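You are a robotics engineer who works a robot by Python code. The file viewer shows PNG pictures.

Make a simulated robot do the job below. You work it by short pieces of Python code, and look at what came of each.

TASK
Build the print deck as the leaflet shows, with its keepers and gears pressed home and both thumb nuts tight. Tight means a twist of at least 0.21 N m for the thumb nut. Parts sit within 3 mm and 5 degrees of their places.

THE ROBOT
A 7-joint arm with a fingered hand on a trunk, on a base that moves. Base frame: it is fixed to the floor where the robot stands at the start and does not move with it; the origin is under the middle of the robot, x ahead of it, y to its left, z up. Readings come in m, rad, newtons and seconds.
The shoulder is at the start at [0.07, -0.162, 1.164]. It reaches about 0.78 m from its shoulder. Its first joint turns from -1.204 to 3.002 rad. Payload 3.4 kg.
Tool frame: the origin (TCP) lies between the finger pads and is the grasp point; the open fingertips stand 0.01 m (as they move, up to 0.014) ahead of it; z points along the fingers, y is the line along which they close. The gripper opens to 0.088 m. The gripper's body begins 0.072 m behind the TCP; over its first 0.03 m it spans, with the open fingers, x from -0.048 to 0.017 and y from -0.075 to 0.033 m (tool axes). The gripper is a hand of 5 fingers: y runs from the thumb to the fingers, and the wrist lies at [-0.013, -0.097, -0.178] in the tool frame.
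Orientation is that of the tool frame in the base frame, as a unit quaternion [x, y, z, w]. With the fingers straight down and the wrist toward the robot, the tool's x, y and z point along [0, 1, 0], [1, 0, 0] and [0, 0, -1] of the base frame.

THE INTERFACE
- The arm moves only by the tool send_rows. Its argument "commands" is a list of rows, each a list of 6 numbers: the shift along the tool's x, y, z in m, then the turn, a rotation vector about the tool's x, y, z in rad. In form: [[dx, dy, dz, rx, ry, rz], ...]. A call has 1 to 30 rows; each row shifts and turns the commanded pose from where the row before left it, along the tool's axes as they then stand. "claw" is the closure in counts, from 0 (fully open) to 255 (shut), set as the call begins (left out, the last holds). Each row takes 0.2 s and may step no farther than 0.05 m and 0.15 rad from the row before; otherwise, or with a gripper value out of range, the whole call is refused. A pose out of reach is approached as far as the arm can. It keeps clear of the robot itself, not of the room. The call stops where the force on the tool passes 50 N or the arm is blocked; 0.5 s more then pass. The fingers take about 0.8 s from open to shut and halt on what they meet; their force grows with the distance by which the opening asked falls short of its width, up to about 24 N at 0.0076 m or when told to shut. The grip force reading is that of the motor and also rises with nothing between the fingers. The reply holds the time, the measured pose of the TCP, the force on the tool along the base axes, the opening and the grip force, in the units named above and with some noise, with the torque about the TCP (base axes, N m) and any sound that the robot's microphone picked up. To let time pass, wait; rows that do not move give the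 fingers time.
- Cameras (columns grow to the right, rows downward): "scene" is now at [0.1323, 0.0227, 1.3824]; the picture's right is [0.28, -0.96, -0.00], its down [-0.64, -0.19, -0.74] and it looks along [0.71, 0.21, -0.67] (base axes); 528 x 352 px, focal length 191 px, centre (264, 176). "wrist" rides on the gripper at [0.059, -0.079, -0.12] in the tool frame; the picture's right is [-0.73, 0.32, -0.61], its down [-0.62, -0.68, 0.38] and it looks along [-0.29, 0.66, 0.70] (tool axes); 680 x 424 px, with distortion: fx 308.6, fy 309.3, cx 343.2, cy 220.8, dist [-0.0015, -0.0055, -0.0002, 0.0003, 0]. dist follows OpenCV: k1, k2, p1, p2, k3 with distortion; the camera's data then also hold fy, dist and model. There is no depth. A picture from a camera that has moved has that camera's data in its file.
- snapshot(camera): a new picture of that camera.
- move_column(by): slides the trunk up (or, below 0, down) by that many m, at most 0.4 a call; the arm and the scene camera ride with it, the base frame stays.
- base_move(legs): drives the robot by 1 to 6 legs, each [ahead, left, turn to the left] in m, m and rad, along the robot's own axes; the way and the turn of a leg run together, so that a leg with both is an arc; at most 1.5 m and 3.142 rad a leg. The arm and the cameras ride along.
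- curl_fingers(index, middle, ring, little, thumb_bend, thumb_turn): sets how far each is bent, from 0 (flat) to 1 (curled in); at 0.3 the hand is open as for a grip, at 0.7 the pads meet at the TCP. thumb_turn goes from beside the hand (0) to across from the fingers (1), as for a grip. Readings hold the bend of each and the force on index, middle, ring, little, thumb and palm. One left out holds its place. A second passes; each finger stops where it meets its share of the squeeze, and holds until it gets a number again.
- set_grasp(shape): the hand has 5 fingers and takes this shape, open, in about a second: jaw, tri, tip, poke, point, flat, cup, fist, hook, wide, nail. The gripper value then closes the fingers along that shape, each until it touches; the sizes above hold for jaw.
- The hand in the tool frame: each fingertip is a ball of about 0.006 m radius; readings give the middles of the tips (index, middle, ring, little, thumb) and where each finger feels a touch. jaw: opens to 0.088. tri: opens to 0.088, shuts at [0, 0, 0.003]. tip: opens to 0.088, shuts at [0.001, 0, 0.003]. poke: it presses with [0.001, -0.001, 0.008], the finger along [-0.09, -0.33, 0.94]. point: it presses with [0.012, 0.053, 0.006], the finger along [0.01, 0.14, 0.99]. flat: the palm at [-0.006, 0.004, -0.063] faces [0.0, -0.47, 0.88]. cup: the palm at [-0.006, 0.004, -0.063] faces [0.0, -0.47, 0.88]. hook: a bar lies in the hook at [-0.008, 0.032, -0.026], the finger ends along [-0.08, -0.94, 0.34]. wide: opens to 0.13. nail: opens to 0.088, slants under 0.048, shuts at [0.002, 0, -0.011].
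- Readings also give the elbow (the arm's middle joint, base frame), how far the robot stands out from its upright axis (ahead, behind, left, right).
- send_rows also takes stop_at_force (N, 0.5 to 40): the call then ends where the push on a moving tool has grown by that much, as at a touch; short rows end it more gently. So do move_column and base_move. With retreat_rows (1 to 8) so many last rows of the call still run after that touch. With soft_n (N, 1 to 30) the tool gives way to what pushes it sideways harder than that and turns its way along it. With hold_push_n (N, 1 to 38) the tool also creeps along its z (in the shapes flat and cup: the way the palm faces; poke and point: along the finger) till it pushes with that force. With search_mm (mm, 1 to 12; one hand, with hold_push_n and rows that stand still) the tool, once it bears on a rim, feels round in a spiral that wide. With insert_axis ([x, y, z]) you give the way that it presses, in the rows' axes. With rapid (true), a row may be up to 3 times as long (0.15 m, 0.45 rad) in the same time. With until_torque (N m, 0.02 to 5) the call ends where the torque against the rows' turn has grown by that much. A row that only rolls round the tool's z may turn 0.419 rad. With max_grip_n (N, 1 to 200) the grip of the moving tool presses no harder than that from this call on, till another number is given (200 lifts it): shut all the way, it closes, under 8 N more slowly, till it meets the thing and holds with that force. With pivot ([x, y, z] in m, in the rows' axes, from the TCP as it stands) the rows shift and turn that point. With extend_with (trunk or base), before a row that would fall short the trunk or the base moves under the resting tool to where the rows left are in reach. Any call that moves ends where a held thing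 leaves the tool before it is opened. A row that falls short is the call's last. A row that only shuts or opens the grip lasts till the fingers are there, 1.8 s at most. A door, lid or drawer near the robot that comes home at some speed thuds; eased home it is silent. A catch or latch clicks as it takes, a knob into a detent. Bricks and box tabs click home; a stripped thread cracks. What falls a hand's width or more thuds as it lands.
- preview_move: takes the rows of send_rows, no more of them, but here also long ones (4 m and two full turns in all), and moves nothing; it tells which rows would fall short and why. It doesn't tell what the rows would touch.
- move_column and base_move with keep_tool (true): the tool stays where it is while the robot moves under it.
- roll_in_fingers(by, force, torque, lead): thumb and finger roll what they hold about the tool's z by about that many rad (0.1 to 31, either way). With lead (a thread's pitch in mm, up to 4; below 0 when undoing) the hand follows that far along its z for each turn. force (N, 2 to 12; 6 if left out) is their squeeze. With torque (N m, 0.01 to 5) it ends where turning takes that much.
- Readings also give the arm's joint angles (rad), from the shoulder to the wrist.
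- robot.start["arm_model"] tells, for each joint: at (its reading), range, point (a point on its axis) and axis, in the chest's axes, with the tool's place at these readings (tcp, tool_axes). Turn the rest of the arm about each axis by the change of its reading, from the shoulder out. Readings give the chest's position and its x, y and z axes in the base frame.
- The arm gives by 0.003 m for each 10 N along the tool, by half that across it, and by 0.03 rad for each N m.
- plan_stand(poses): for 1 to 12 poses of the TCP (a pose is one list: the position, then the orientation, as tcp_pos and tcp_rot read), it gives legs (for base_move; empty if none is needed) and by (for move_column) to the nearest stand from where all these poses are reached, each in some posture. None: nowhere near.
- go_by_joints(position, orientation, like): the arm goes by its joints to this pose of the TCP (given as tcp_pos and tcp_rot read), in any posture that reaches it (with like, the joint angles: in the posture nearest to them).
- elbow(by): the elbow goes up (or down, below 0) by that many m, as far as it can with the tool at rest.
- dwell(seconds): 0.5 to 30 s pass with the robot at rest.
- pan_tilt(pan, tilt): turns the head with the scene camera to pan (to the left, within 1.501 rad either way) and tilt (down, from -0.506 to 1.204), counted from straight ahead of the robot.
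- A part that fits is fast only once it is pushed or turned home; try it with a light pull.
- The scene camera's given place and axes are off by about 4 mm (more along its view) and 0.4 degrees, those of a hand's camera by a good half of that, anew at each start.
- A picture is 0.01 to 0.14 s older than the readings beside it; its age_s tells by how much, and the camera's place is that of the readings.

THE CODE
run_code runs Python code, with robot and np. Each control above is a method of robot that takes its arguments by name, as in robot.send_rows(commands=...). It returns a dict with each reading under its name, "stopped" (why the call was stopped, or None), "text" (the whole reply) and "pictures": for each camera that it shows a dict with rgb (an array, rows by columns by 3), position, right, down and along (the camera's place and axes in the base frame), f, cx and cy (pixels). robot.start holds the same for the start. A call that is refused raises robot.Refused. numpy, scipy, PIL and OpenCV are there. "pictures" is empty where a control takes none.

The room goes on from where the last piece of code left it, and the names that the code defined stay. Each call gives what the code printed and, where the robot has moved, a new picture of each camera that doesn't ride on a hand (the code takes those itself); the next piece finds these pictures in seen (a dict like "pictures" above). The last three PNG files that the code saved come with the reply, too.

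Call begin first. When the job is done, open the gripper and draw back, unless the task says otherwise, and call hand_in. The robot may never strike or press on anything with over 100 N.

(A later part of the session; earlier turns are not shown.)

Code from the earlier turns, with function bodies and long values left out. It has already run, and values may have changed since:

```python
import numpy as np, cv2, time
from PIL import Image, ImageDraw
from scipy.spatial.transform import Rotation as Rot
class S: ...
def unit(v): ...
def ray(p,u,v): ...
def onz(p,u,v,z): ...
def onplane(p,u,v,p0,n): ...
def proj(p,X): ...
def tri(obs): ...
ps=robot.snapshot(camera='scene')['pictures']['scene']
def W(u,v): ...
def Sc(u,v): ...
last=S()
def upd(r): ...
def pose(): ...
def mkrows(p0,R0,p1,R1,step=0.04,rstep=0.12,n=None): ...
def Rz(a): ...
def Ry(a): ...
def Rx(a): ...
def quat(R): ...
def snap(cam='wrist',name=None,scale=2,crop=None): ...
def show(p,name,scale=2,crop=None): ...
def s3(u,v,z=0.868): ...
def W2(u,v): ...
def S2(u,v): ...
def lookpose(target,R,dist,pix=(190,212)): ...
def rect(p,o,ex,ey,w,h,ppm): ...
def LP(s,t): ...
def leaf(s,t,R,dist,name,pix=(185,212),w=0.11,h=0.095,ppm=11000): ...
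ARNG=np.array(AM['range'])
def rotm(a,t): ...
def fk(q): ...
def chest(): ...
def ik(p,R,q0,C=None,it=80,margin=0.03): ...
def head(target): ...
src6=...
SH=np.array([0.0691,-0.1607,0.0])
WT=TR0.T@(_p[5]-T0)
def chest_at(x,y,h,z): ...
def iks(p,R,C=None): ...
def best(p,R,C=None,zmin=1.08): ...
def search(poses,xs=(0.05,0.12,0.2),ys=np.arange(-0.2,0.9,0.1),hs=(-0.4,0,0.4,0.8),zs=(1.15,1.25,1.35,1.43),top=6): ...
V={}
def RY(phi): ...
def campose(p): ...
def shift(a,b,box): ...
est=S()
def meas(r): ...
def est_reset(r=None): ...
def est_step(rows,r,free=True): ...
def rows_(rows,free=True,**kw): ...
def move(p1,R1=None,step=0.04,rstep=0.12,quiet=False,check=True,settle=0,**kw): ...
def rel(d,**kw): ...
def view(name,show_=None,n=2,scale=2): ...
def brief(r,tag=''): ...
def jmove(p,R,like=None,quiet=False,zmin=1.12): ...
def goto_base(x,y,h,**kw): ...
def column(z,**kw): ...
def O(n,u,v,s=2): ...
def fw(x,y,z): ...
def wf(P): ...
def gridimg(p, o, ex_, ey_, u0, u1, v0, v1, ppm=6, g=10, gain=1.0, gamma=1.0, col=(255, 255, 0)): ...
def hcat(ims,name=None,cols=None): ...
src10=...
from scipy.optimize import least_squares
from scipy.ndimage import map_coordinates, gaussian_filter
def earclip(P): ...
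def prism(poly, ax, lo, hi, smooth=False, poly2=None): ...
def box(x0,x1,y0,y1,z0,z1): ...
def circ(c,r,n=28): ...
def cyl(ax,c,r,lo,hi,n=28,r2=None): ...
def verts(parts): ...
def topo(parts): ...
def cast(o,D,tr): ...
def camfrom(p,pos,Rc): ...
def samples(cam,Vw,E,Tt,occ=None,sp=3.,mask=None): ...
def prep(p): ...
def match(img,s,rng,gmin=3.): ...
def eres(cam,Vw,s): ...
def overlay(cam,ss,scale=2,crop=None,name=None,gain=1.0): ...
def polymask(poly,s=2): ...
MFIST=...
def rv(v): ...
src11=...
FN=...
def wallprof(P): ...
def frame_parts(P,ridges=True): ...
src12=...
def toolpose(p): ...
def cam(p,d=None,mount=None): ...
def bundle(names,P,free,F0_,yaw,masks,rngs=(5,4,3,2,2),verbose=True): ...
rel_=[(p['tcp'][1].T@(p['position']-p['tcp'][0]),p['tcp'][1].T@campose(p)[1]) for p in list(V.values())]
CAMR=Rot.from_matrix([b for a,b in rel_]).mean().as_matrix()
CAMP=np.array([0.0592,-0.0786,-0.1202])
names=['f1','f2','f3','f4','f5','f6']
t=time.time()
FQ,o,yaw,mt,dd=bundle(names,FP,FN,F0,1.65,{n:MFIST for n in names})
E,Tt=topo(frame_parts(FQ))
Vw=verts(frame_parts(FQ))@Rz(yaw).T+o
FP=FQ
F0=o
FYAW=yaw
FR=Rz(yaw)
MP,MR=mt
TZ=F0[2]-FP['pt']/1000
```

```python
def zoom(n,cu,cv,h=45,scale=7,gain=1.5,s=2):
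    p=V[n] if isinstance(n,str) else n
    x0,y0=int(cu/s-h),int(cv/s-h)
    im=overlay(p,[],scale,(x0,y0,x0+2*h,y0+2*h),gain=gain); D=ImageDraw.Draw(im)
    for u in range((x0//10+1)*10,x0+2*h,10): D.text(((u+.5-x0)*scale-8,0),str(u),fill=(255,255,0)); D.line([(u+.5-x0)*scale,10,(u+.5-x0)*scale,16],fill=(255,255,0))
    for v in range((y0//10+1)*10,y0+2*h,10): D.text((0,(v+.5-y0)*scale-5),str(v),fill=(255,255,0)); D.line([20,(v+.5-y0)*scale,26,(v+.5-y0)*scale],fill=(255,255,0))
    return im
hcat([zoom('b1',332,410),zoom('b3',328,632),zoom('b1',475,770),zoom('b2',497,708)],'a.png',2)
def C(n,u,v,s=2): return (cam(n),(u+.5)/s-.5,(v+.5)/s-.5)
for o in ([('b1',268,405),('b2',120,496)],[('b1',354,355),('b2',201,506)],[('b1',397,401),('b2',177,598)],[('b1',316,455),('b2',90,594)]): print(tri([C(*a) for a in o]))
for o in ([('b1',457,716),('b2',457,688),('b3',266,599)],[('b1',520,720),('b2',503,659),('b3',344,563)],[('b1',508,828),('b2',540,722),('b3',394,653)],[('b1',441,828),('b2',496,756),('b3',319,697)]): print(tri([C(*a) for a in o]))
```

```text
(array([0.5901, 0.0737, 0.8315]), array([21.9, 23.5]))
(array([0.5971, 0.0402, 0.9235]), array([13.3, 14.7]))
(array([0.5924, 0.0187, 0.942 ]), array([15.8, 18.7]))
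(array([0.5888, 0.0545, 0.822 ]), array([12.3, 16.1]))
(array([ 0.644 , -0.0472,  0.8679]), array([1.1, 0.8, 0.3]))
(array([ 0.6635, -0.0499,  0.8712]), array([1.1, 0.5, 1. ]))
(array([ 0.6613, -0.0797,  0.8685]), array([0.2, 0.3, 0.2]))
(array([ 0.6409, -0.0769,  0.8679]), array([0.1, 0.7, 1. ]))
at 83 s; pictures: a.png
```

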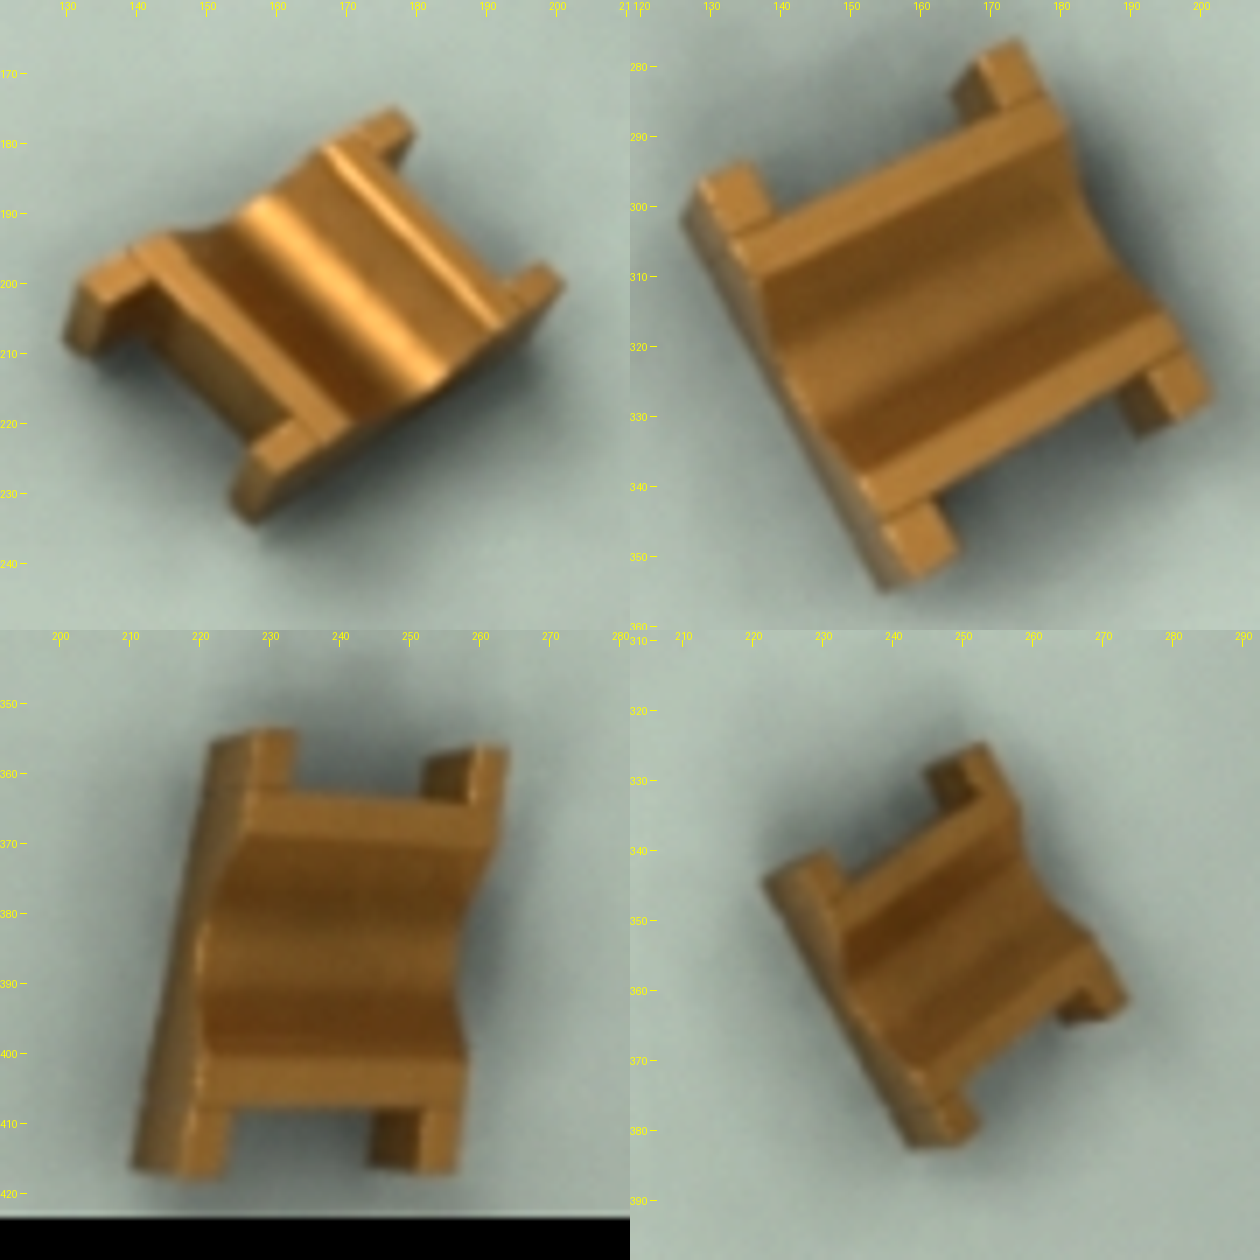

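```python
src13=r'''
def fitobj(fn,P,free,objs,cams,masks=None,occ=None,rngs=(6,4,3,2,1.5),sig=(20,20,3,.01,.01,20),verbose=True,sp=2.,psig=3.,wfun=None):
    # objs: list of (o,R); each seen in all cams ; sig in mm/deg about world axes
    E,Tt=topo(fn(P)); nf=len(free); sig=np.array(sig,float); masks=masks or [None]*len(cams)
    x=np.r_[[P[k] for k in free],np.zeros(6*len(objs))]; x0=x.copy()
    def unpack(x):
        Q=dict(P); Q.update(zip(free,x[:nf])); dd=x[nf:].reshape(-1,6)
        return Q,[(o+d[:3]/1000,rv(np.radians(d[3:]))@R) for (o,R),d in zip(objs,dd)]
    V0=verts(fn(P))
    for rng in rngs:
        Q,ob=unpack(x); V0=verts(fn(Q)); SS=[]
        for k,(o,R) in enumerate(ob):
            for c,m in zip(cams,masks):
                s=samples(c,V0@R.T+o,E,Tt,occ=occ,sp=sp,mask=m)
                if s is not None and len(s['t'])>3:
                    s=match(prep(c),s,rng)
                    if wfun: wfun(c,s)
                    SS.append((k,c,s))
        def f(x):
            Q,ob=unpack(x); Vv=verts(fn(Q)) if nf else V0; out=[]
            for k,c,s in SS:
                r=eres(c,Vv@ob[k][1].T+ob[k][0],s); sc=0.3*rng; r=np.sign(r)*sc*np.sqrt(np.log1p((r/sc)**2)); out.append(r*s['w'])
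            return np.concatenate(out+[(x[nf:].reshape(-1,6)/sig).ravel(),(x[:nf]-x0[:nf])/psig])
        sol=least_squares(f,x,max_nfev=10); x=sol.x
    Q,ob=unpack(x); V0=verts(fn(Q)); ss=[]
    for k,c,s in SS:
        r=eres(c,V0@ob[k][1].T+ob[k][0],s); s['r']=r; s['uv']=np.atleast_2d(proj(c,(V0[s['i0']]*(1-s['t'][:,None])+V0[s['i1']]*s['t'][:,None])@ob[k][1].T+ob[k][0]))
    fitobj.SS=SS; fitobj.sd=np.sqrt(np.diag(np.linalg.inv(sol.jac.T@sol.jac))); fitobj.x=x
    fitobj.score=float(np.mean(np.concatenate([(np.abs(s['r'])<0.7)*(s['w']>0.2) for k,c,s in SS])))
    if verbose:
        print(' fit score',round(fitobj.score,2),[(len(s['r']),round(float(np.median(np.abs(s['r']))),2)) for k,c,s in SS],{k:round(float(Q[k]),2) for k in free})
    return Q,ob
def ypr(R): return Rot.from_matrix(R).as_euler('xyz',degrees=True).round(2)
def showfit(name=None,scale=6,h=None,gain=1.4,cols=None,maxn=6):
    ims=[]
    for k,c,s in fitobj.SS[:maxn]:
        lo,hi=s['uv'].min(0),s['uv'].max(0); m=(lo+hi)/2; hh=h or int((hi-lo).max()/2+10)
        ims.append(overlay(c,[s],min(scale,300/hh),(m[0]-hh,m[1]-hh,m[0]+hh,m[1]+hh),gain=gain))
    return hcat(ims,name,cols or min(3,len(ims)))
def frame_tris():
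    pa=frame_parts(FP); E,Tt=topo(pa); return (verts(pa)@FR.T+F0)[Tt]
def locate(n,mask=None,occ=None,rngs=(4,3,2,1.5),verbose=True,sig=(.7,.7,.7,.12,.12,.12)):
    # refine the tool pose of view n against the frame
    p=V[n]; pa=frame_parts(FP); E,Tt=topo(pa); Vw=verts(pa)@FR.T+F0; d=np.zeros(6); p['tp']=toolpose(p); sig=np.array(sig)
    for rng in rngs:
        c=cam(p,d); s=samples(c,Vw,E,Tt,sp=3,mask=mask,occ=occ)
        if s is None or len(s['t'])<20: return cam(p)
        s=match(c['pre'],s,rng)
        def f(d):
            r=eres(cam(p,d),Vw,s); sc=0.3*rng; r=np.sign(r)*sc*np.sqrt(np.log1p((r/sc)**2)); return np.r_[r*s['w']*0.7,d/sig]
        d=least_squares(f,d,max_nfev=8).x
    r=eres(cam(p,d),Vw,s); P,R=p['tp']; p['tp']=(P+d[:3]/1000,rv(np.radians(d[3:]))@R); c=cam(p); locate.s=samples(c,Vw,E,Tt,sp=3,mask=mask,occ=occ); locate.d=d
    if verbose: print(' locate',n,d.round(2),'n',int((s['w']>.3).sum()),'med',np.median(np.abs(r[s['w']>.3])).round(2))
    return c
def block_parts(P):
    a,b,h=P['a'],P['b'],P['h']
    pr=[(-a,0),(a,0),(a,h),(P['g1'],h),(P['g0'],P['gz']),(-P['g0'],P['gz']),(-P['g1'],h),(-a,h)]
    return [prism(pr,'y',-b,b)]+[box(sx*a,sx*P['fa'],sy*P['fb'],sy*b,0,h) for sx in (1,-1) for sy in (1,-1)]
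'''
open('h13.py','w').write(src13); exec(src13)
names=['f1','f2','f3','f4','f5','f6','b1','b2','b3']
FQ,o,yaw,mt,dd=bundle(names,FP,FN,F0,FYAW,{n:MFIST for n in names},rngs=(4,3,2,1.5))
FP=FQ; F0=o; FYAW=yaw; FR=Rz(yaw); MP,MR=mt
cs=[locate(n,MFIST) for n in ('b1','b2','b3')]
BP=dict(a=12,b=12.3,h=10,g1=8.5,g0=2.5,gz=4,fa=17,fb=8.6)
BP,ob=fitobj(block_parts,BP,list(BP),[(np.array([0.6524,-0.0634,0.861]),Rz(85))],cs,sig=(20,20,10,.01,.01,20))
print(ob[0][0],ypr(ob[0][1]),fitobj.sd); showfit('a.png')
```

```text
f1 [ 0.1  -0.28 -0.32 -0.06  0.01  0.01] n 571 med 0.14
f2 [-0.2  -0.02  0.52  0.02  0.02  0.06] n 576 med 0.13
f3 [-0.43  0.71 -0.42  0.03  0.06 -0.  ] n 873 med 0.13
f4 [ 0.26 -0.19 -0.19 -0.01 -0.02 -0.01] n 613 med 0.12
f5 [-0.08 -0.57  0.3   0.01 -0.01 -0.  ] n 853 med 0.15
f6 [-0.04 -0.09 -0.1   0.01  0.03  0.05] n 795 med 0.2
b1 [ 0.42  0.21  0.21 -0.   -0.04 -0.04] n 667 med 0.25
b2 [-0.28  0.14  0.23  0.04 -0.04 -0.03] n 810 med 0.24
b3 [ 0.25  0.09 -0.24 -0.02  0.03 -0.02] n 441 med 0.25
{'x0': 28.89, 'x1': 206.9, 'c1': 54.79, 'c2': 97.24, 'c3': 143.37, 'z1': 36.36, 'z2': 69.32, 'z3': 104.85, 'sw': 25.3, 'dep': 29.93, 's1': 76.07, 's2': 120.36, 'yi': 112.15, 'yo': 127.78, 'py': 139.54, 'px': 218.59, 'pt': 10.53, 'sx': 192.45, 'sz': 157.82, 'sr': 3.43, 'r1': 18.71, 'r2': 22.47, 'r3': 86.13, 'r4': 90.69, 'ry': 89.79, 'ryi': 100.93, 'ryo': 106.38, 'rx0': 34.89, 'rx1': 73.99, 'rh': 7.53}
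F0 [0.6429 0.2129 0.8756] yaw 1.7351772746461291 mount [ 0.25 -0.9  -0.64 -0.15  0.17  0.01]
 locate b1 [ 0.42  0.26  0.22 -0.01 -0.04 -0.04] n 823 med 0.25
 locate b2 [-0.38  0.13  0.2   0.05 -0.06 -0.04] n 1003 med 0.23
 locate b3 [ 0.3   0.16 -0.28 -0.03  0.04 -0.02] n 273 med 0.25
 fit score 0.89 [(249, 0.34), (192, 0.26), (277, 0.16)] {'a': 12.04, 'b': 12.23, 'h': 12.2, 'g1': 8.38, 'g0': 2.84, 'gz': 6.53, 'fa': 17.14, 'fb': 8.61}
[ 0.6524 -0.0633  0.8592] [ 0.   -0.   82.89] [0.0879 0.0637 0.3816 0.0776 0.1634 0.5127 0.1056 0.092  0.1235 0.0474 0.4941 0.01   0.01   0.1757]
at 83 s; pictures: a.png
```

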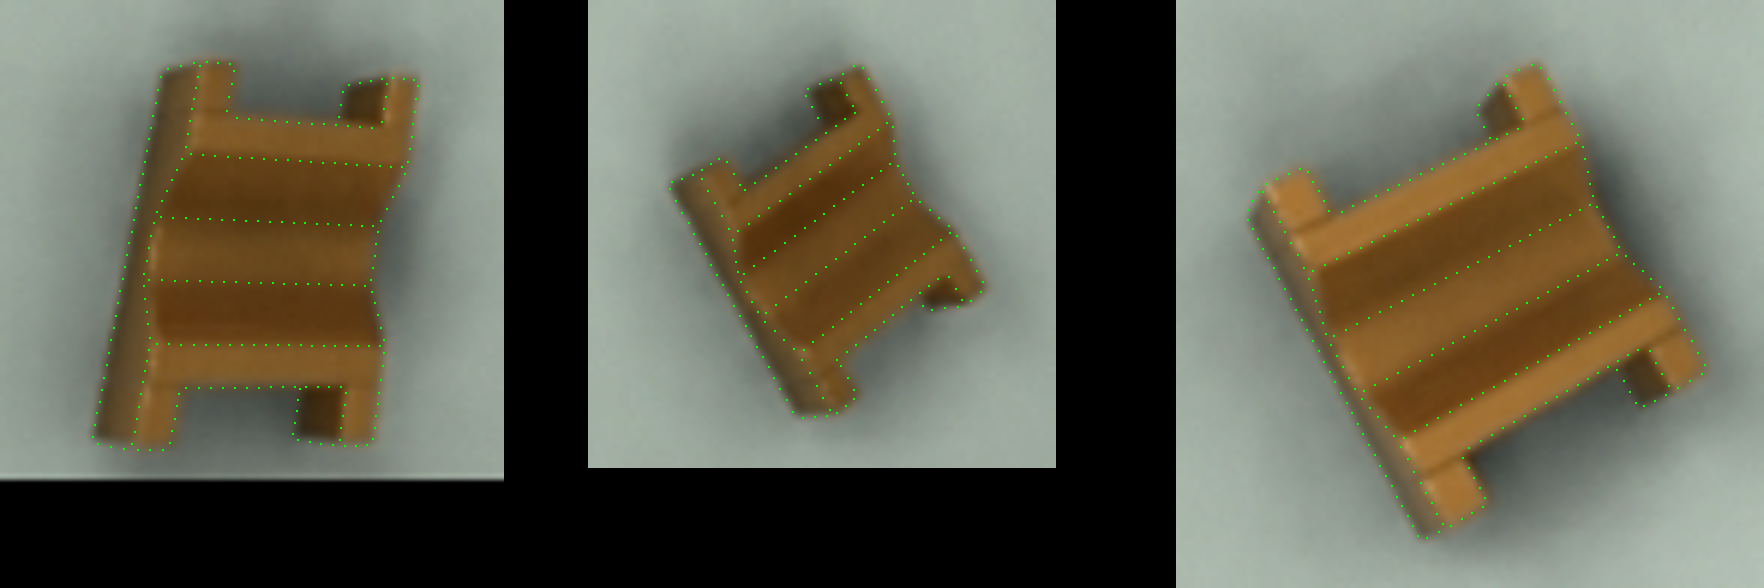

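```python
TZ=0.8595
move([0.72,-0.10,1.10],RY(45),quiet=True)
jmove([0.70,-0.16,1.12],RY(45),like=[0.5,1.3,-1.0,1.9,0.5,-0.9,0.3])
def claw(c,n=4,**kw): return rows_([[0]*6]*n,claw=int(c),**kw)
HT={}
for sh in ('tip','tri','jaw','nail'):
    r=upd(robot.set_grasp(shape=sh))
    for c in (0,100,160,190,220,255):
        r=claw(c,3); HT[sh,c]=r; print(sh,c,r['gripper_width'],(np.array(r['fingertips'])*1000).round(1).tolist())
        if c==190: view('h_'+sh)
hcat([overlay(V['h_'+sh],[np.atleast_2d(proj(cam('h_'+sh),toolpose(V['h_'+sh])[0]+np.array(V['h_'+sh]['tips'])@toolpose(V['h_'+sh])[1].T))],3,(250,130,480,360),gain=1.5) for sh in ('tip','tri','jaw','nail')],'a.png',2)
```

```text
jmove t=89.8 p=[0.7, -0.1601, 1.1207] F=[0.4, 0.6, 0.0] T=[0.0, 0.0, 0.02] w=0.0002 ff=[0.0, 0.0, 0.1, 0.0, 0.0, 0.1] stop=None
   q [0.354, 1.995, -1.333, 1.974, 0.688, 0.124, 0.848] want [ 0.5  1.3 -1.   1.9  0.5 -0.9  0.3]
tip 0 0.0784 [[0.3, 45.6, 3.2], [-8.1, -2.5, -40.4], [-21.1, -5.9, -46.9], [-30.8, -7.7, -52.1], [-0.3, -49.3, 0.8]]
tip 100 0.0537 [[-0.3, 33.1, 3.0], [-8.1, -2.5, -40.4], [-21.1, -5.9, -46.9], [-30.8, -7.7, -52.1], [-0.1, -33.3, 1.6]]
tip 160 0.03 [[0.2, 22.9, 3.4], [-8.1, -2.5, -40.4], [-21.1, -5.9, -46.9], [-30.8, -7.7, -52.1], [-0.1, -22.7, 2.9]]
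tip 190 0.0199 [[0.1, 17.5, 4.2], [-8.1, -2.5, -40.4], [-20.8, -5.9, -45.7], [-30.8, -7.7, -52.1], [0.3, -17.6, 3.2]]
tip 220 0.011 [[0.7, 10.8, 3.4], [-6.5, -2.2, -38.9], [-20.8, -5.9, -45.7], [-30.6, -6.9, -51.6], [-0.6, -11.7, 2.3]]
tip 255 0.0 [[6.3, -20.3, -8.8], [-8.1, -0.2, -43.7], [-20.3, -6.4, -50.6], [-30.2, -7.3, -56.0], [-3.9, 11.4, -4.9]]
tri 0 0.0816 [[7.6, 48.7, 2.1], [-7.8, 49.6, 2.8], [-21.5, -4.8, -46.8], [-31.1, -7.2, -52.4], [0.8, -50.9, 1.7]]
tri 100 0.0529 [[6.5, 33.5, 3.0], [-6.9, 31.8, 3.3], [-21.5, -4.8, -46.8], [-31.1, -7.2, -52.4], [0.4, -33.2, 2.7]]
tri 160 0.0324 [[6.7, 22.7, 2.8], [-6.5, 21.7, 3.3], [-21.2, -6.2, -46.3], [-31.1, -7.2, -52.4], [0.5, -23.7, 1.6]]
tri 190 0.0202 [[7.1, 17.2, 3.8], [-7.3, 17.1, 4.2], [-21.2, -6.2, -46.3], [-31.1, -7.2, -52.4], [0.5, -18.7, 2.8]]
tri 220 0.013 [[6.1, 11.4, 3.3], [-7.0, 11.8, 3.5], [-21.6, -5.9, -46.8], [-31.1, -7.2, -52.4], [1.1, -12.3, 1.5]]
tri 255 0.0003 [[7.2, -1.8, 1.5], [-7.8, -6.4, -2.8], [-21.6, -6.5, -49.9], [-30.5, -5.8, -54.9], [0.4, 6.6, -2.3]]
jaw 0 0.0818 [[5.2, 49.7, 2.0], [-8.3, 50.2, 3.3], [-23.5, 50.4, -0.1], [-35.5, 48.3, -15.5], [-0.3, -50.2, 1.3]]
jaw 100 0.0526 [[5.3, 32.5, 3.6], [-9.5, 33.0, 3.1], [-23.9, 33.0, -0.7], [-36.0, 35.5, -9.9], [0.2, -33.3, 3.3]]
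jaw 160 0.033 [[4.4, 21.6, 3.0], [-9.9, 22.2, 3.1], [-23.0, 23.4, 1.0], [-35.5, 24.3, -9.4], [-0.7, -22.8, 2.5]]
jaw 190 0.0205 [[4.7, 17.6, 3.9], [-9.4, 17.6, 3.1], [-24.0, 17.4, 1.9], [-36.1, 20.1, -10.3], [0.3, -17.1, 3.0]]
jaw 220 0.0094 [[4.8, 11.6, 4.0], [-8.8, 12.2, 3.0], [-22.6, 13.4, 0.1], [-35.9, 14.1, -10.1], [-0.1, -12.4, 2.7]]
jaw 255 0.0001 [[5.1, -0.8, 2.6], [-9.1, 4.6, 2.8], [-23.3, 2.5, 1.2], [-35.0, 4.0, -10.6], [-2.4, -0.1, 1.3]]
nail 0 0.0807 [[-0.5, 48.4, 1.8], [-6.5, -3.3, -38.9], [-20.8, -5.6, -46.3], [-31.3, -6.3, -50.3], [-0.4, -50.2, 1.1]]
nail 100 0.054 [[0.3, 30.6, -6.9], [-8.4, -2.7, -39.7], [-20.1, -5.5, -47.7], [-30.4, -7.6, -51.2], [-0.4, -31.8, -7.6]]
nail 160 0.0335 [[0.5, 23.3, -11.9], [-7.4, -1.9, -40.6], [-20.1, -5.5, -47.7], [-30.4, -7.6, -51.2], [1.7, -22.9, -12.1]]
nail 190 0.0222 [[2.0, 16.1, -10.2], [-7.2, -3.2, -38.4], [-20.1, -5.5, -47.7], [-30.4, -7.6, -51.2], [1.8, -18.0, -11.0]]
nail 220 0.0111 [[4.1, 11.9, -10.0], [-7.0, -2.9, -40.0], [-20.6, -6.0, -46.0], [-30.4, -7.6, -51.2], [1.8, -13.2, -12.1]]
nail 255 0.0 [[4.1, 1.8, -11.0], [-7.1, -2.9, -44.8], [-20.3, -5.9, -50.1], [-30.6, -6.5, -55.0], [2.1, -5.0, -12.1]]
at 126 s; pictures: scene, a.png
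```

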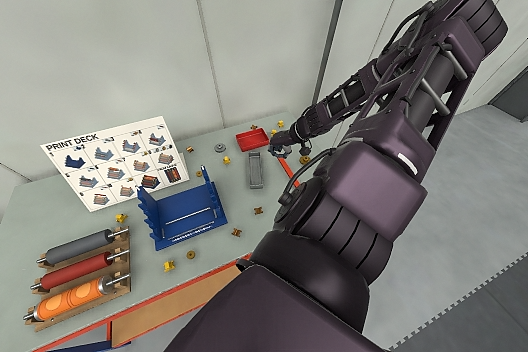

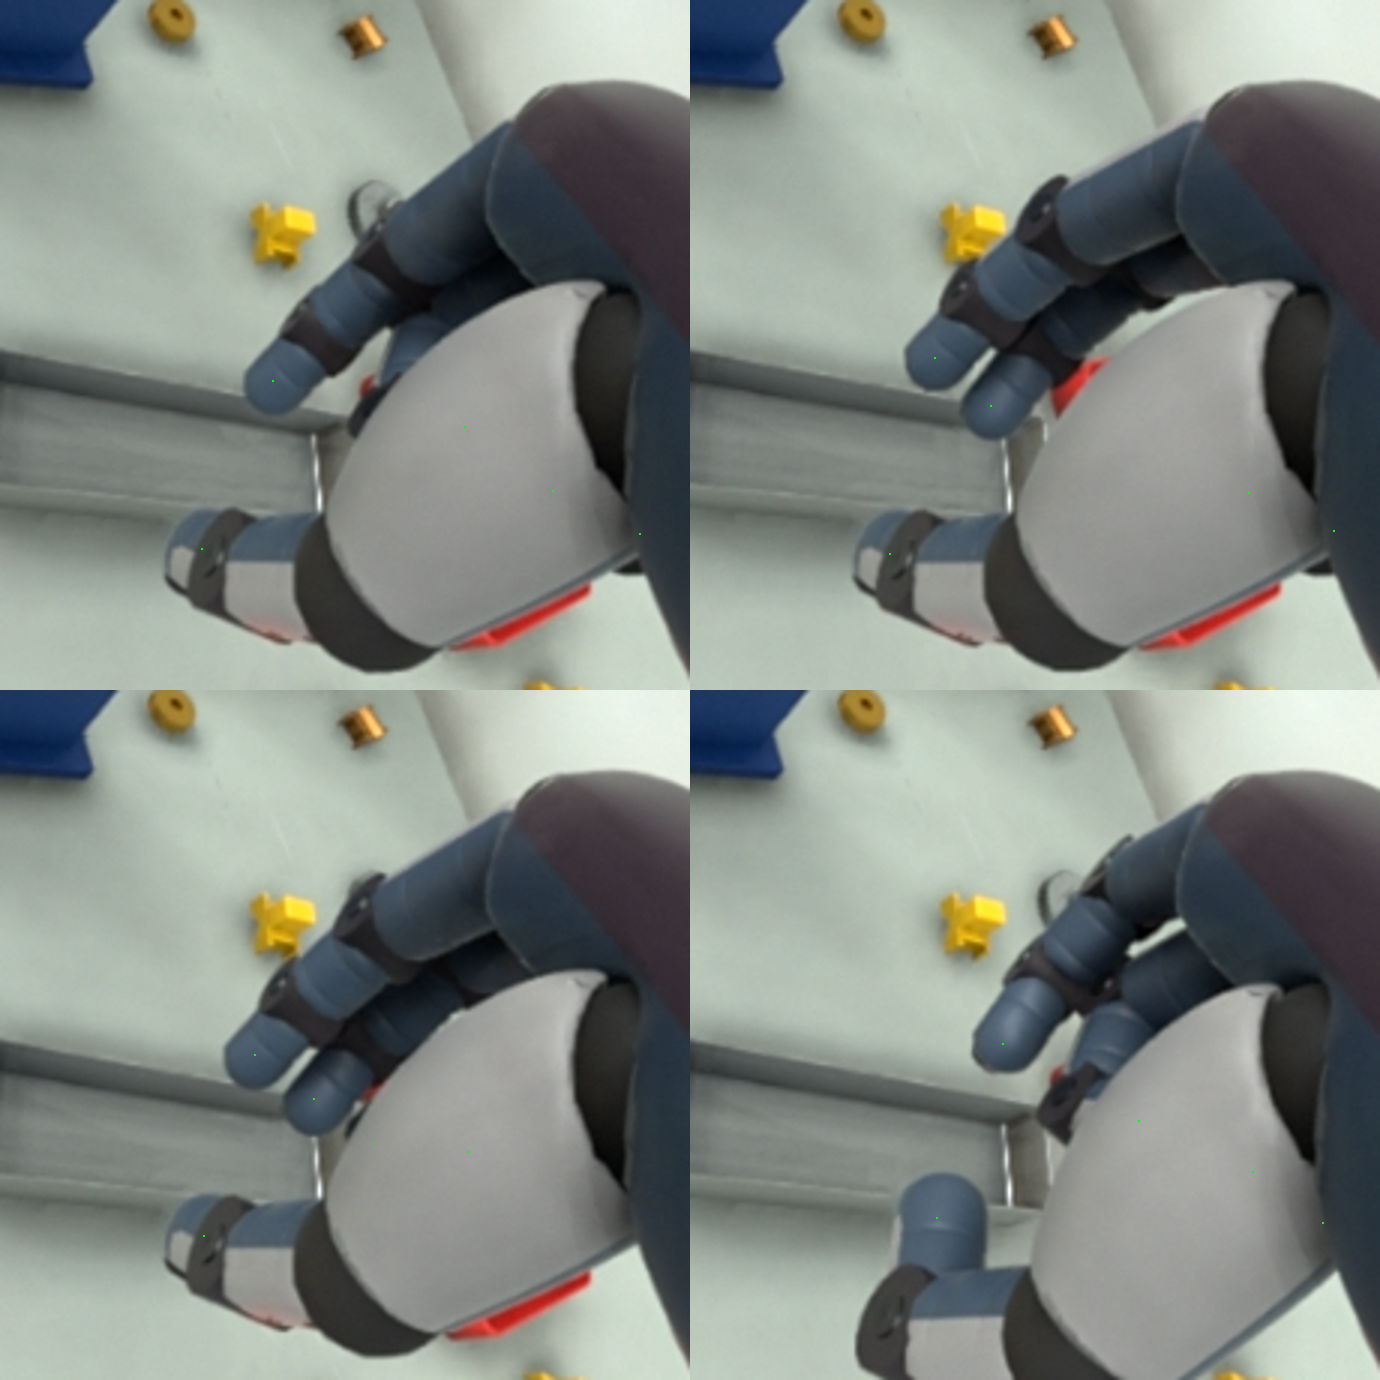

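```python
src14=r'''
def hmask(p,extra=0.0):
    # rough mask of the hand from fingertip readings
    if isinstance(p,str): p=V[p]
    m=polymask([(820,370),(850,310),(930,305),(1060,350),(1360,420),(1360,848),(1090,848),(980,770),(915,665),(820,640),(730,600),(720,510),(790,450)]).astype(np.uint8)
    c=camfrom(p,MP,MR); tips=np.array(p['tips'])
    for i,t in enumerate(tips):
        if i<4:
            base=np.array([[0.008,0.022,-0.075],[-0.008,0.022,-0.075],[-0.022,0.022,-0.075],[-0.035,0.02,-0.078]][i]); mid=(t+base)/2+np.array([0,0.008,0.004]); ch=[(t,.0068),(mid,.0105),(base,.012)]
            if t[2]<-0.03: ch=[(t,.008),(t+[0,0.022,0.002],.011),(base,.012)]
        else:
            ch=[(t,.0072),(t+[0,-0.009,-0.014],.0085),(np.array([0,t[1]*0.55-0.022,-0.036]),.010),(np.array([-0.002,t[1]*0.3-0.024,-0.062]),.017)]
        for (a,ra),(b,rb) in zip(ch[:-1],ch[1:]):
            for s in np.linspace(0,1,10):
                X=a+(b-a)*s; u,v=proj(c,X); cv2.circle(m,(int(round(u)),int(round(v))),int(round((ra+(rb-ra)*s+extra)*309/((X-MP)@MR[:,2]))),1,-1)
    return m>0
def grasp(shape): return upd(robot.set_grasp(shape=shape))
def curl(**k): return upd(robot.curl_fingers(**k))
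def claw(c,n=3,**kw): return rows_([[0]*6]*n,claw=int(c),**kw)
def wclaw(w): return int(round(255*(1-w/0.088)))
'''
open('h14.py','w').write(src14); exec(src14)
grasp('jaw')
print(search([((0.83,-0.12,0.89),RY(90)),((0.83,-0.12,1.05),RY(90)),((0.70,0.214,0.9),RY(0)),((0.70,0.214,1.1),RY(0))],xs=(0.12,0.2),ys=np.arange(-0.2,0.5,0.05),hs=(0,0.3,0.6,0.9),zs=(1.2,1.28,1.35,1.42)))
for p,R in [((0.83,-0.12,0.89),RY(90)),((0.83,-0.12,1.05),RY(90)),((0.70,0.214,0.9),RY(0)),((0.70,0.214,1.1),RY(0))]: print(best(p,R))
move([0.84,-0.18,1.02],RY(45)); view('p1','a.png')
move([0.90,-0.16,1.0],RY(80)); view('p2','b.png')
```

```text
[]
(None, -1)
(None, -1)
(None, -1)
(None, -1)
 t=129.6 p=[0.8393, -0.1783, 1.0175] F=[0.2, -0.6, 0.4] T=[0.03, 0.01, 0.03] w=0.0833 ff=[0.0, 0.0, 0.1, 0.0, 0.1, 0.0] stop=None
   err mm [-0.7  1.7 -2.5] deg [ 0.    0.   -0.03] q [0.113, 1.356, -0.661, 1.052, -0.778, 0.559, 1.995]
PREVIEW: would fall short: row 4, 5, 6 (row 4: the arm is stretched; short by 0.012 m and 0.105 rad; no clear posture reaches the last pose from here; it does with the base 0.0 m ahead and -0.1 to the left and the trunk moved by -0.15; with extend_with the robot looks for a place from which the rows are in reach)
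Traceback (most recent call last):
  File "code29", line 28, in <module>
    move([0.90,-0.16,1.0],RY(80)); view('p2','b.png')
    ~~~~^^^^^^^^^^^^^^^^^^^^^^^^^
RuntimeError: not reachable
at 130 s; pictures: scene, a.png
```

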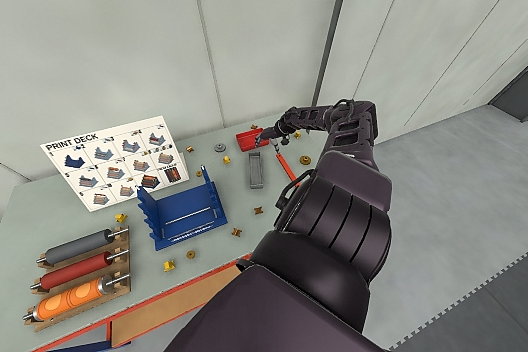

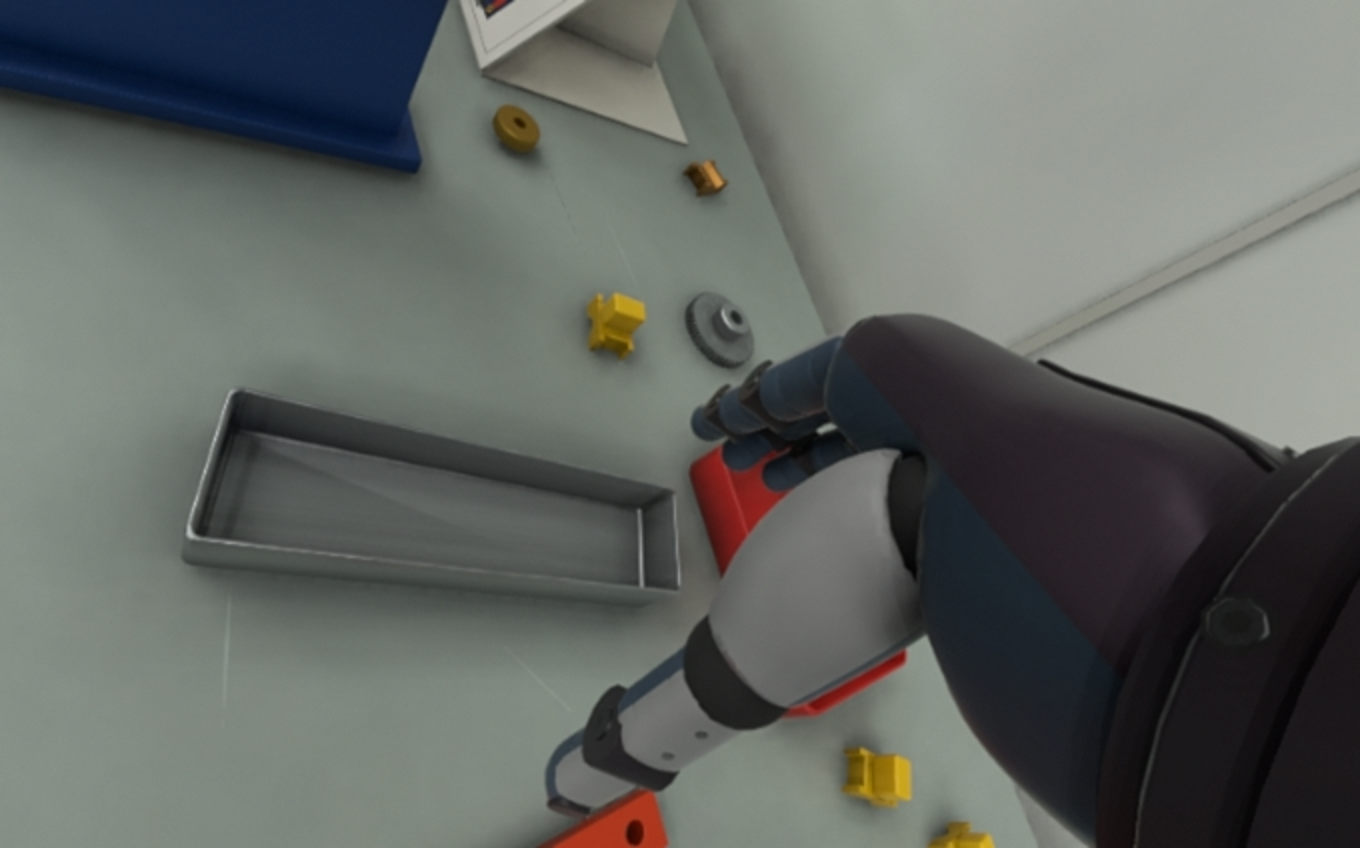

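```python
c=locate('p1',hmask('p1'))
def Z(n,u,v,h,s=2): return onz(cam(n),(u+.5)/s-.5,(v+.5)/s-.5,TZ+h)
for a in [(232,390),(677,490),(680,588),(186,536)]: print(Z('p1',*a,0.03))
print(tri([C('p1',232,390),C('b1',800,756)]), tri([C('p1',186,536),C('f2',655,750)]))
print('farblk',Z('p1',706,178,.006),Z('b2',751,143,.006),'gear',Z('p1',720,330,.004),'keeper',Z('p1',612,326,.008),Z('p1',868,777,.008))
s=snap('scene'); 
for n,a,h in [('blk behind tray',(253,126),.006),('k',(280.5,124.5),.012),('k',(273,132.5),.012),('k',(297,135),.012),('k',(226.5,160),.012),('k',(121,218),.012),('k',(169,266),.012),('farblk',(190,149),.006),('brass',(306,159),.005)]: print(n,onz(s,*a,TZ+h))
show(s,'a.png',6,(180,100,340,200))
```

```text
locate p1 [-0.09 -0.11 -0.16 -0.03  0.02  0.01] n 153 med 0.15
[ 0.7689 -0.0681  0.8895]
[ 0.9633 -0.1261  0.8895]
[ 0.9459 -0.1774  0.8895]
[ 0.7526 -0.1211  0.8895]
(array([ 0.7687, -0.0699,  0.8941]), array([0.7, 0.7])) (array([ 0.7699, -0.102 ,  0.8411]), array([24.6, 13.5]))
farblk [1.1212 0.1537 0.8655] [1.1225 0.1528 0.8655] gear [ 1.0744 -0.0001  0.8635] keeper [ 0.9702 -0.009   0.8675] [ 1.0639 -0.3128  0.8675]
blk behind tray [ 1.1779 -0.2272  0.8655]
k [ 1.1223 -0.381   0.8715]
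k [ 1.0751 -0.3119  0.8715]
k [ 1.0049 -0.4295  0.8715]
k [ 0.9754 -0.0095  0.8715]
k [0.8347 0.4814 0.8715]
k [0.57   0.316  0.8715]
farblk [1.1297 0.1514 0.8655]
brass [ 0.8337 -0.3929  0.8645]
at 130 s; pictures: a.png
```

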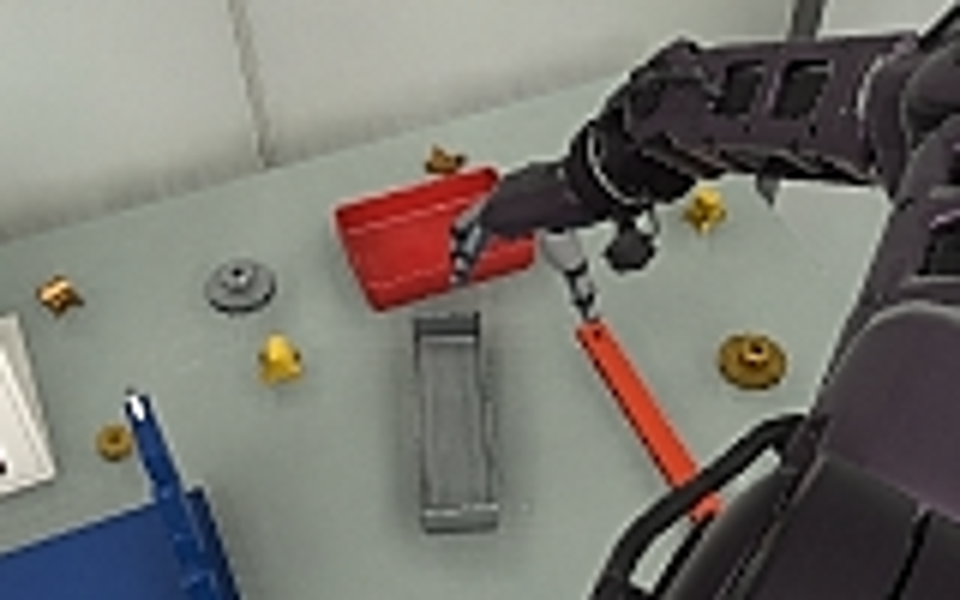

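```python
def pan_parts(P):
    a,b,h,t=P['a'],P['b'],P['h'],P['t']
    return [box(-b,-b+t,-a,a,0,h),box(b-t,b,-a,a,0,h),box(-b+t,b-t,-a,-a+t,0,h),box(-b+t,b-t,a-t,a,0,h),box(-b+t,b-t,-a+t,a-t,0,t)]
PP=dict(a=100,b=29,h=34,t=2)
cs=[cam('p1'),locate('f2',MFIST),cam('b1'),locate('h_tip',hmask('h_tip'))]
PP,ob=fitobj(pan_parts,PP,['a','b','h'],[(np.array([0.856,-0.1232,TZ]),Rz(90-16.5))],cs,[hmask('p1'),MFIST,MFIST,hmask('h_tip')],sig=(20,20,.5,.01,.01,20))
print(ob[0][0],ypr(ob[0][1])); showfit('a.png',cols=2); PAN=ob[0]
print('foot R',onz(ps,1118/3,992/3,0),'foot L',onz(ps,478/3,797/3,0),'wall',onz(ps,1395/3,641/3,0),onz(ps,1560/3,765/3,0))
for z in (0.12,0.16,0.2): print(z,onz(ps,1137/3,962/3,z),onz(ps,447/3,760/3,z))
print('top',onz(ps,228/3,521/3,TZ),onz(ps,1483/3,797/3,TZ), onz(ps,1245/3,402/3,TZ))
```

```text
locate f2 [-0.19 -0.03  0.61  0.03  0.02  0.06] n 661 med 0.12
 locate h_tip [-0.37 -0.17 -0.09 -0.03  0.01 -0.04] n 606 med 0.24
 fit score 0.7 [(631, 0.31), (334, 0.47), (212, 0.22), (301, 0.58)] {'a': 100.09, 'b': 28.82, 'h': 32.85}
[ 0.8561 -0.1243  0.859 ] [-0.   -0.   73.06]
foot R [ 0.5199 -0.5061  0.    ] foot L [0.4857 0.9035 0.    ] wall [ 1.6306 -1.3915  0.    ] [ 1.3021 -1.6059  0.    ]
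0.12 [ 0.5413 -0.498   0.12  ] [0.505  0.9502 0.12  ]
0.16 [ 0.5283 -0.4815  0.16  ] [0.4932 0.9208 0.16  ]
0.2 [ 0.5154 -0.465   0.2   ] [0.4814 0.8914 0.2   ]
top [0.4862 0.941  0.8595] [ 0.5191 -0.5076  0.8595] [ 1.2468 -0.5004  0.8595]
at 130 s; pictures: a.png
```

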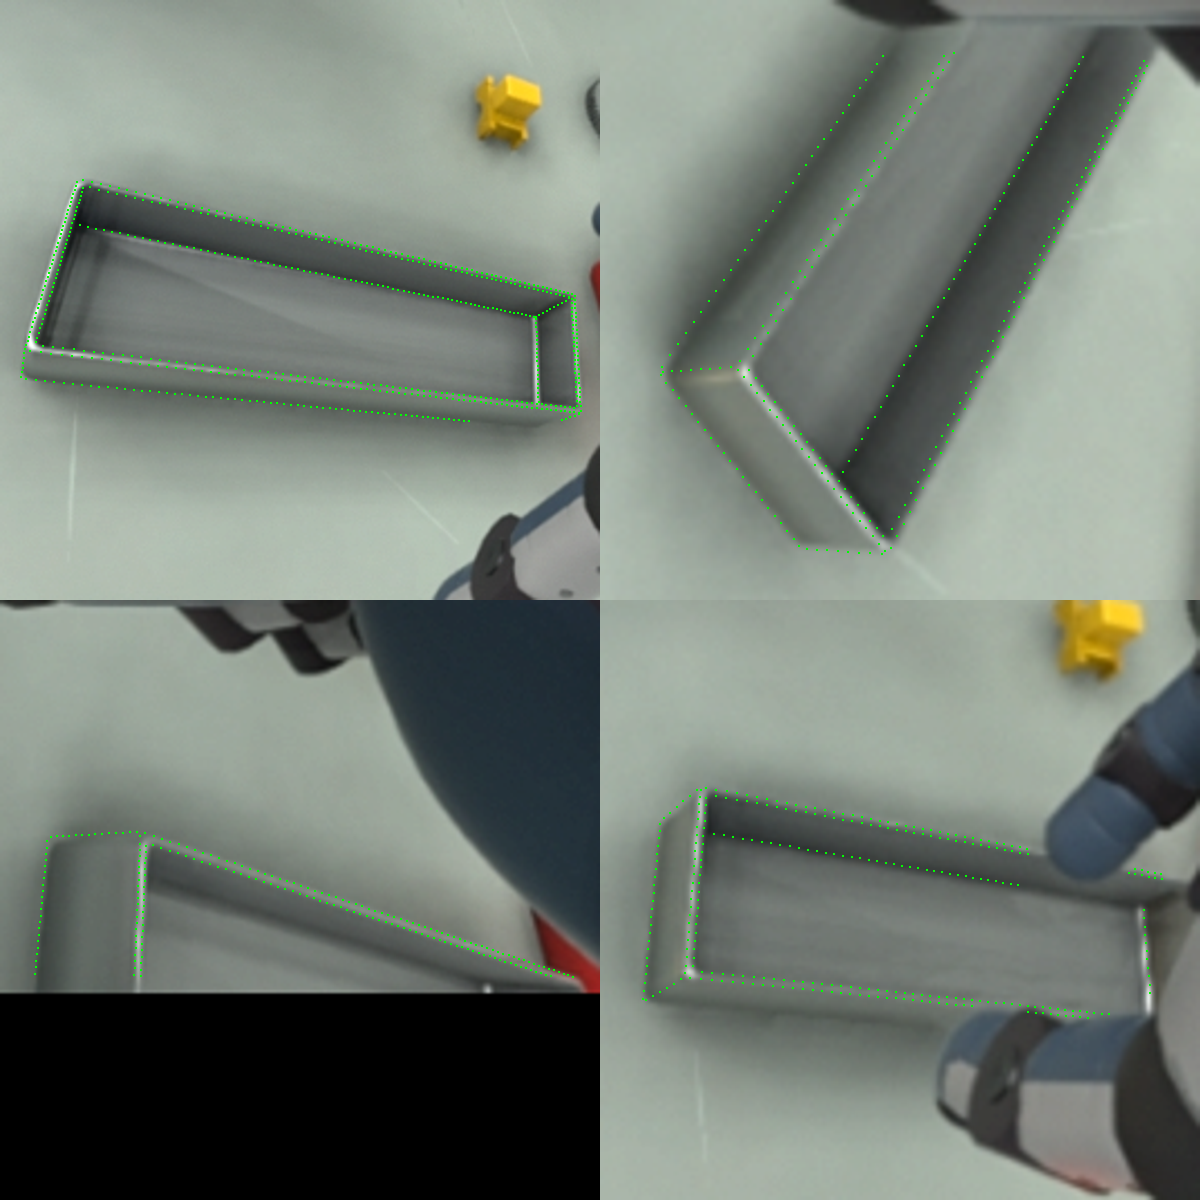

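```python
src15=r'''
def xmax(y): return 0.5076-0.0228*y-0.261-0.02
def search(poses,dxs=(0,0.07,0.14),ys=np.arange(-0.6,0.9,0.05),hs=(-0.3,0,0.3,0.6,0.9,1.15),zs=(1.1,1.18,1.26,1.34,1.42),top=5,zmin=1.03):
    res=[]; ws=[np.array(p)+R@WT for p,R in poses]
    for dx in dxs:
        for y in ys:
            x=xmax(y)-dx
            for h in hs:
                for z in zs:
                    C=chest_at(x,y,h,z); sh=C[0]+C[1]@SH
                    ds=[np.linalg.norm(w-sh) for w in ws]
                    if max(ds)>0.563 or min(ds)<0.25: continue
                    mm=9
                    for p,R in poses:
                        mm=min(mm,best(p,R,C,zmin=zmin)[1])
                        if mm<=0: break
                    if mm>0: res.append((round(float(mm),2),round(float(x),3),round(float(y),2),h,z))
    res.sort(reverse=True); return res[:top]
def pathcheck(poses,C=None,q0=None,n=8):
    # follow the straight paths with the least joint motion; returns smallest joint margin
    q=np.array(last.r['joint angles'] if q0 is None else q0); mm=9
    for (p0,R0),(p1,R1) in zip(poses[:-1],poses[1:]):
        w=Rot.from_matrix(R1@R0.T).as_rotvec()
        for s in np.linspace(0,1,n+1)[1:]:
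            q,e=ik(np.array(p0)*(1-s)+np.array(p1)*s,rv(w*s)@R0,q,C)
            mm=min(mm,np.minimum(q-ARNG[:,0],ARNG[:,1]-q).min() if e<1e-3 else -1)
    return round(float(mm),2),q.round(2)
'''
open('h15.py','w').write(src15); exec(src15)
pk=[((0.856,-0.124,0.877),RY(73)),((0.856,-0.124,1.05),RY(73))]; pl=[((0.70,0.214,0.89),RY(2)),((0.70,0.214,1.08),RY(2))]
print(search(pk)); print(search(pl)); print(search(pk+pl))
```

```text
[]
[(0.07, 0.23, -0.15, 0.3, 1.18), (0.05, 0.229, -0.1, 0, 1.18), (0.02, 0.212, 0.65, 1.15, 1.1)]
[]
at 130 s; pictures: none, as the robot has not moved
```

```python
src6=src6.replace('F0','FA0').replace('(q[:,0]>0)&(q[:,2]<0.8)','(q[:,0]>-0.6)&(q[:,2]<0.8)'); open('h6.py','w').write(src6); exec(src6)
print(F0)
print(search(pk)); print(search(pl)); print(search(pk+pl))
```

```text
[0.6429 0.2129 0.8756]
[(0.78, 0.235, -0.35, 1.15, 1.26), (0.78, 0.233, -0.3, 1.15, 1.26), (0.73, 0.232, -0.25, 1.15, 1.34), (0.73, 0.231, -0.2, 0.9, 1.26), (0.72, 0.232, -0.25, 1.15, 1.26)]
[(0.81, 0.076, 0.45, 0.6, 1.34), (0.8, 0.144, 0.55, 0.3, 1.34), (0.78, 0.075, 0.5, 0.6, 1.34), (0.76, 0.142, 0.65, 0.3, 1.26), (0.75, 0.145, 0.5, 0.6, 1.42)]
[(0.29, 0.227, 0.0, 0.3, 1.18), (0.28, 0.227, 0.0, 0.3, 1.26), (0.26, 0.229, -0.1, 0.6, 1.26), (0.26, 0.225, 0.05, 0.3, 1.18), (0.25, 0.23, -0.15, 0.6, 1.26)]
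at 130 s; pictures: none, as the robot has not moved
```

```python
move([0.80,-0.12,1.12],RY(65),quiet=True)
goto_base(0.215,-0.12,0.8,keep_tool=True)
column(1.27,keep_tool=True)
grasp('tri')
print(last.r['joint angles'],pathcheck([(est.p,est.R),((0.856,-0.124,0.95),RY(73)),((0.856,-0.124,0.877),RY(73))]))
move([0.856,-0.124,0.95],RY(73.06),settle=1); view('p3','a.png')
c=cam('p3'); _,ob=fitobj(pan_parts,PP,[],[PAN],[c],[hmask('p3')],sig=(20,20,.5,.01,.01,20)); print(ob[0][0],ypr(ob[0][1]))
```

```text
base [0.216, -0.1172, 0.808] [0.8017, -0.1196, 1.1179] None
column [0.2174, -0.1207, 1.2726] [0.7999, -0.1196, 1.1214] None
[0.244, 1.97, -0.546, 1.855, -0.979, 0.597, 2.697] (0.34, array([ 0.23,  1.15, -0.43,  1.16, -1.34,  0.82,  2.15]))
 t=142.2 p=[0.8566, -0.1233, 0.9463] F=[0.0, -0.6, 0.1] T=[-0.01, 0.0, 0.02] w=0.086 ff=[0.0, 0.0, 0.0, 0.1, 0.0, 0.0] stop=None
   err mm [ 0.6  0.7 -3.7] deg [ 0.11 -0.02  0.26] q [0.22, 1.323, -0.419, 1.342, -1.293, 0.834, 2.306]
 fit score 0.56 [(534, 0.5)] {}
[ 0.856  -0.1248  0.8591] [-0.    0.   72.86]
at 142 s; pictures: scene, a.png
```

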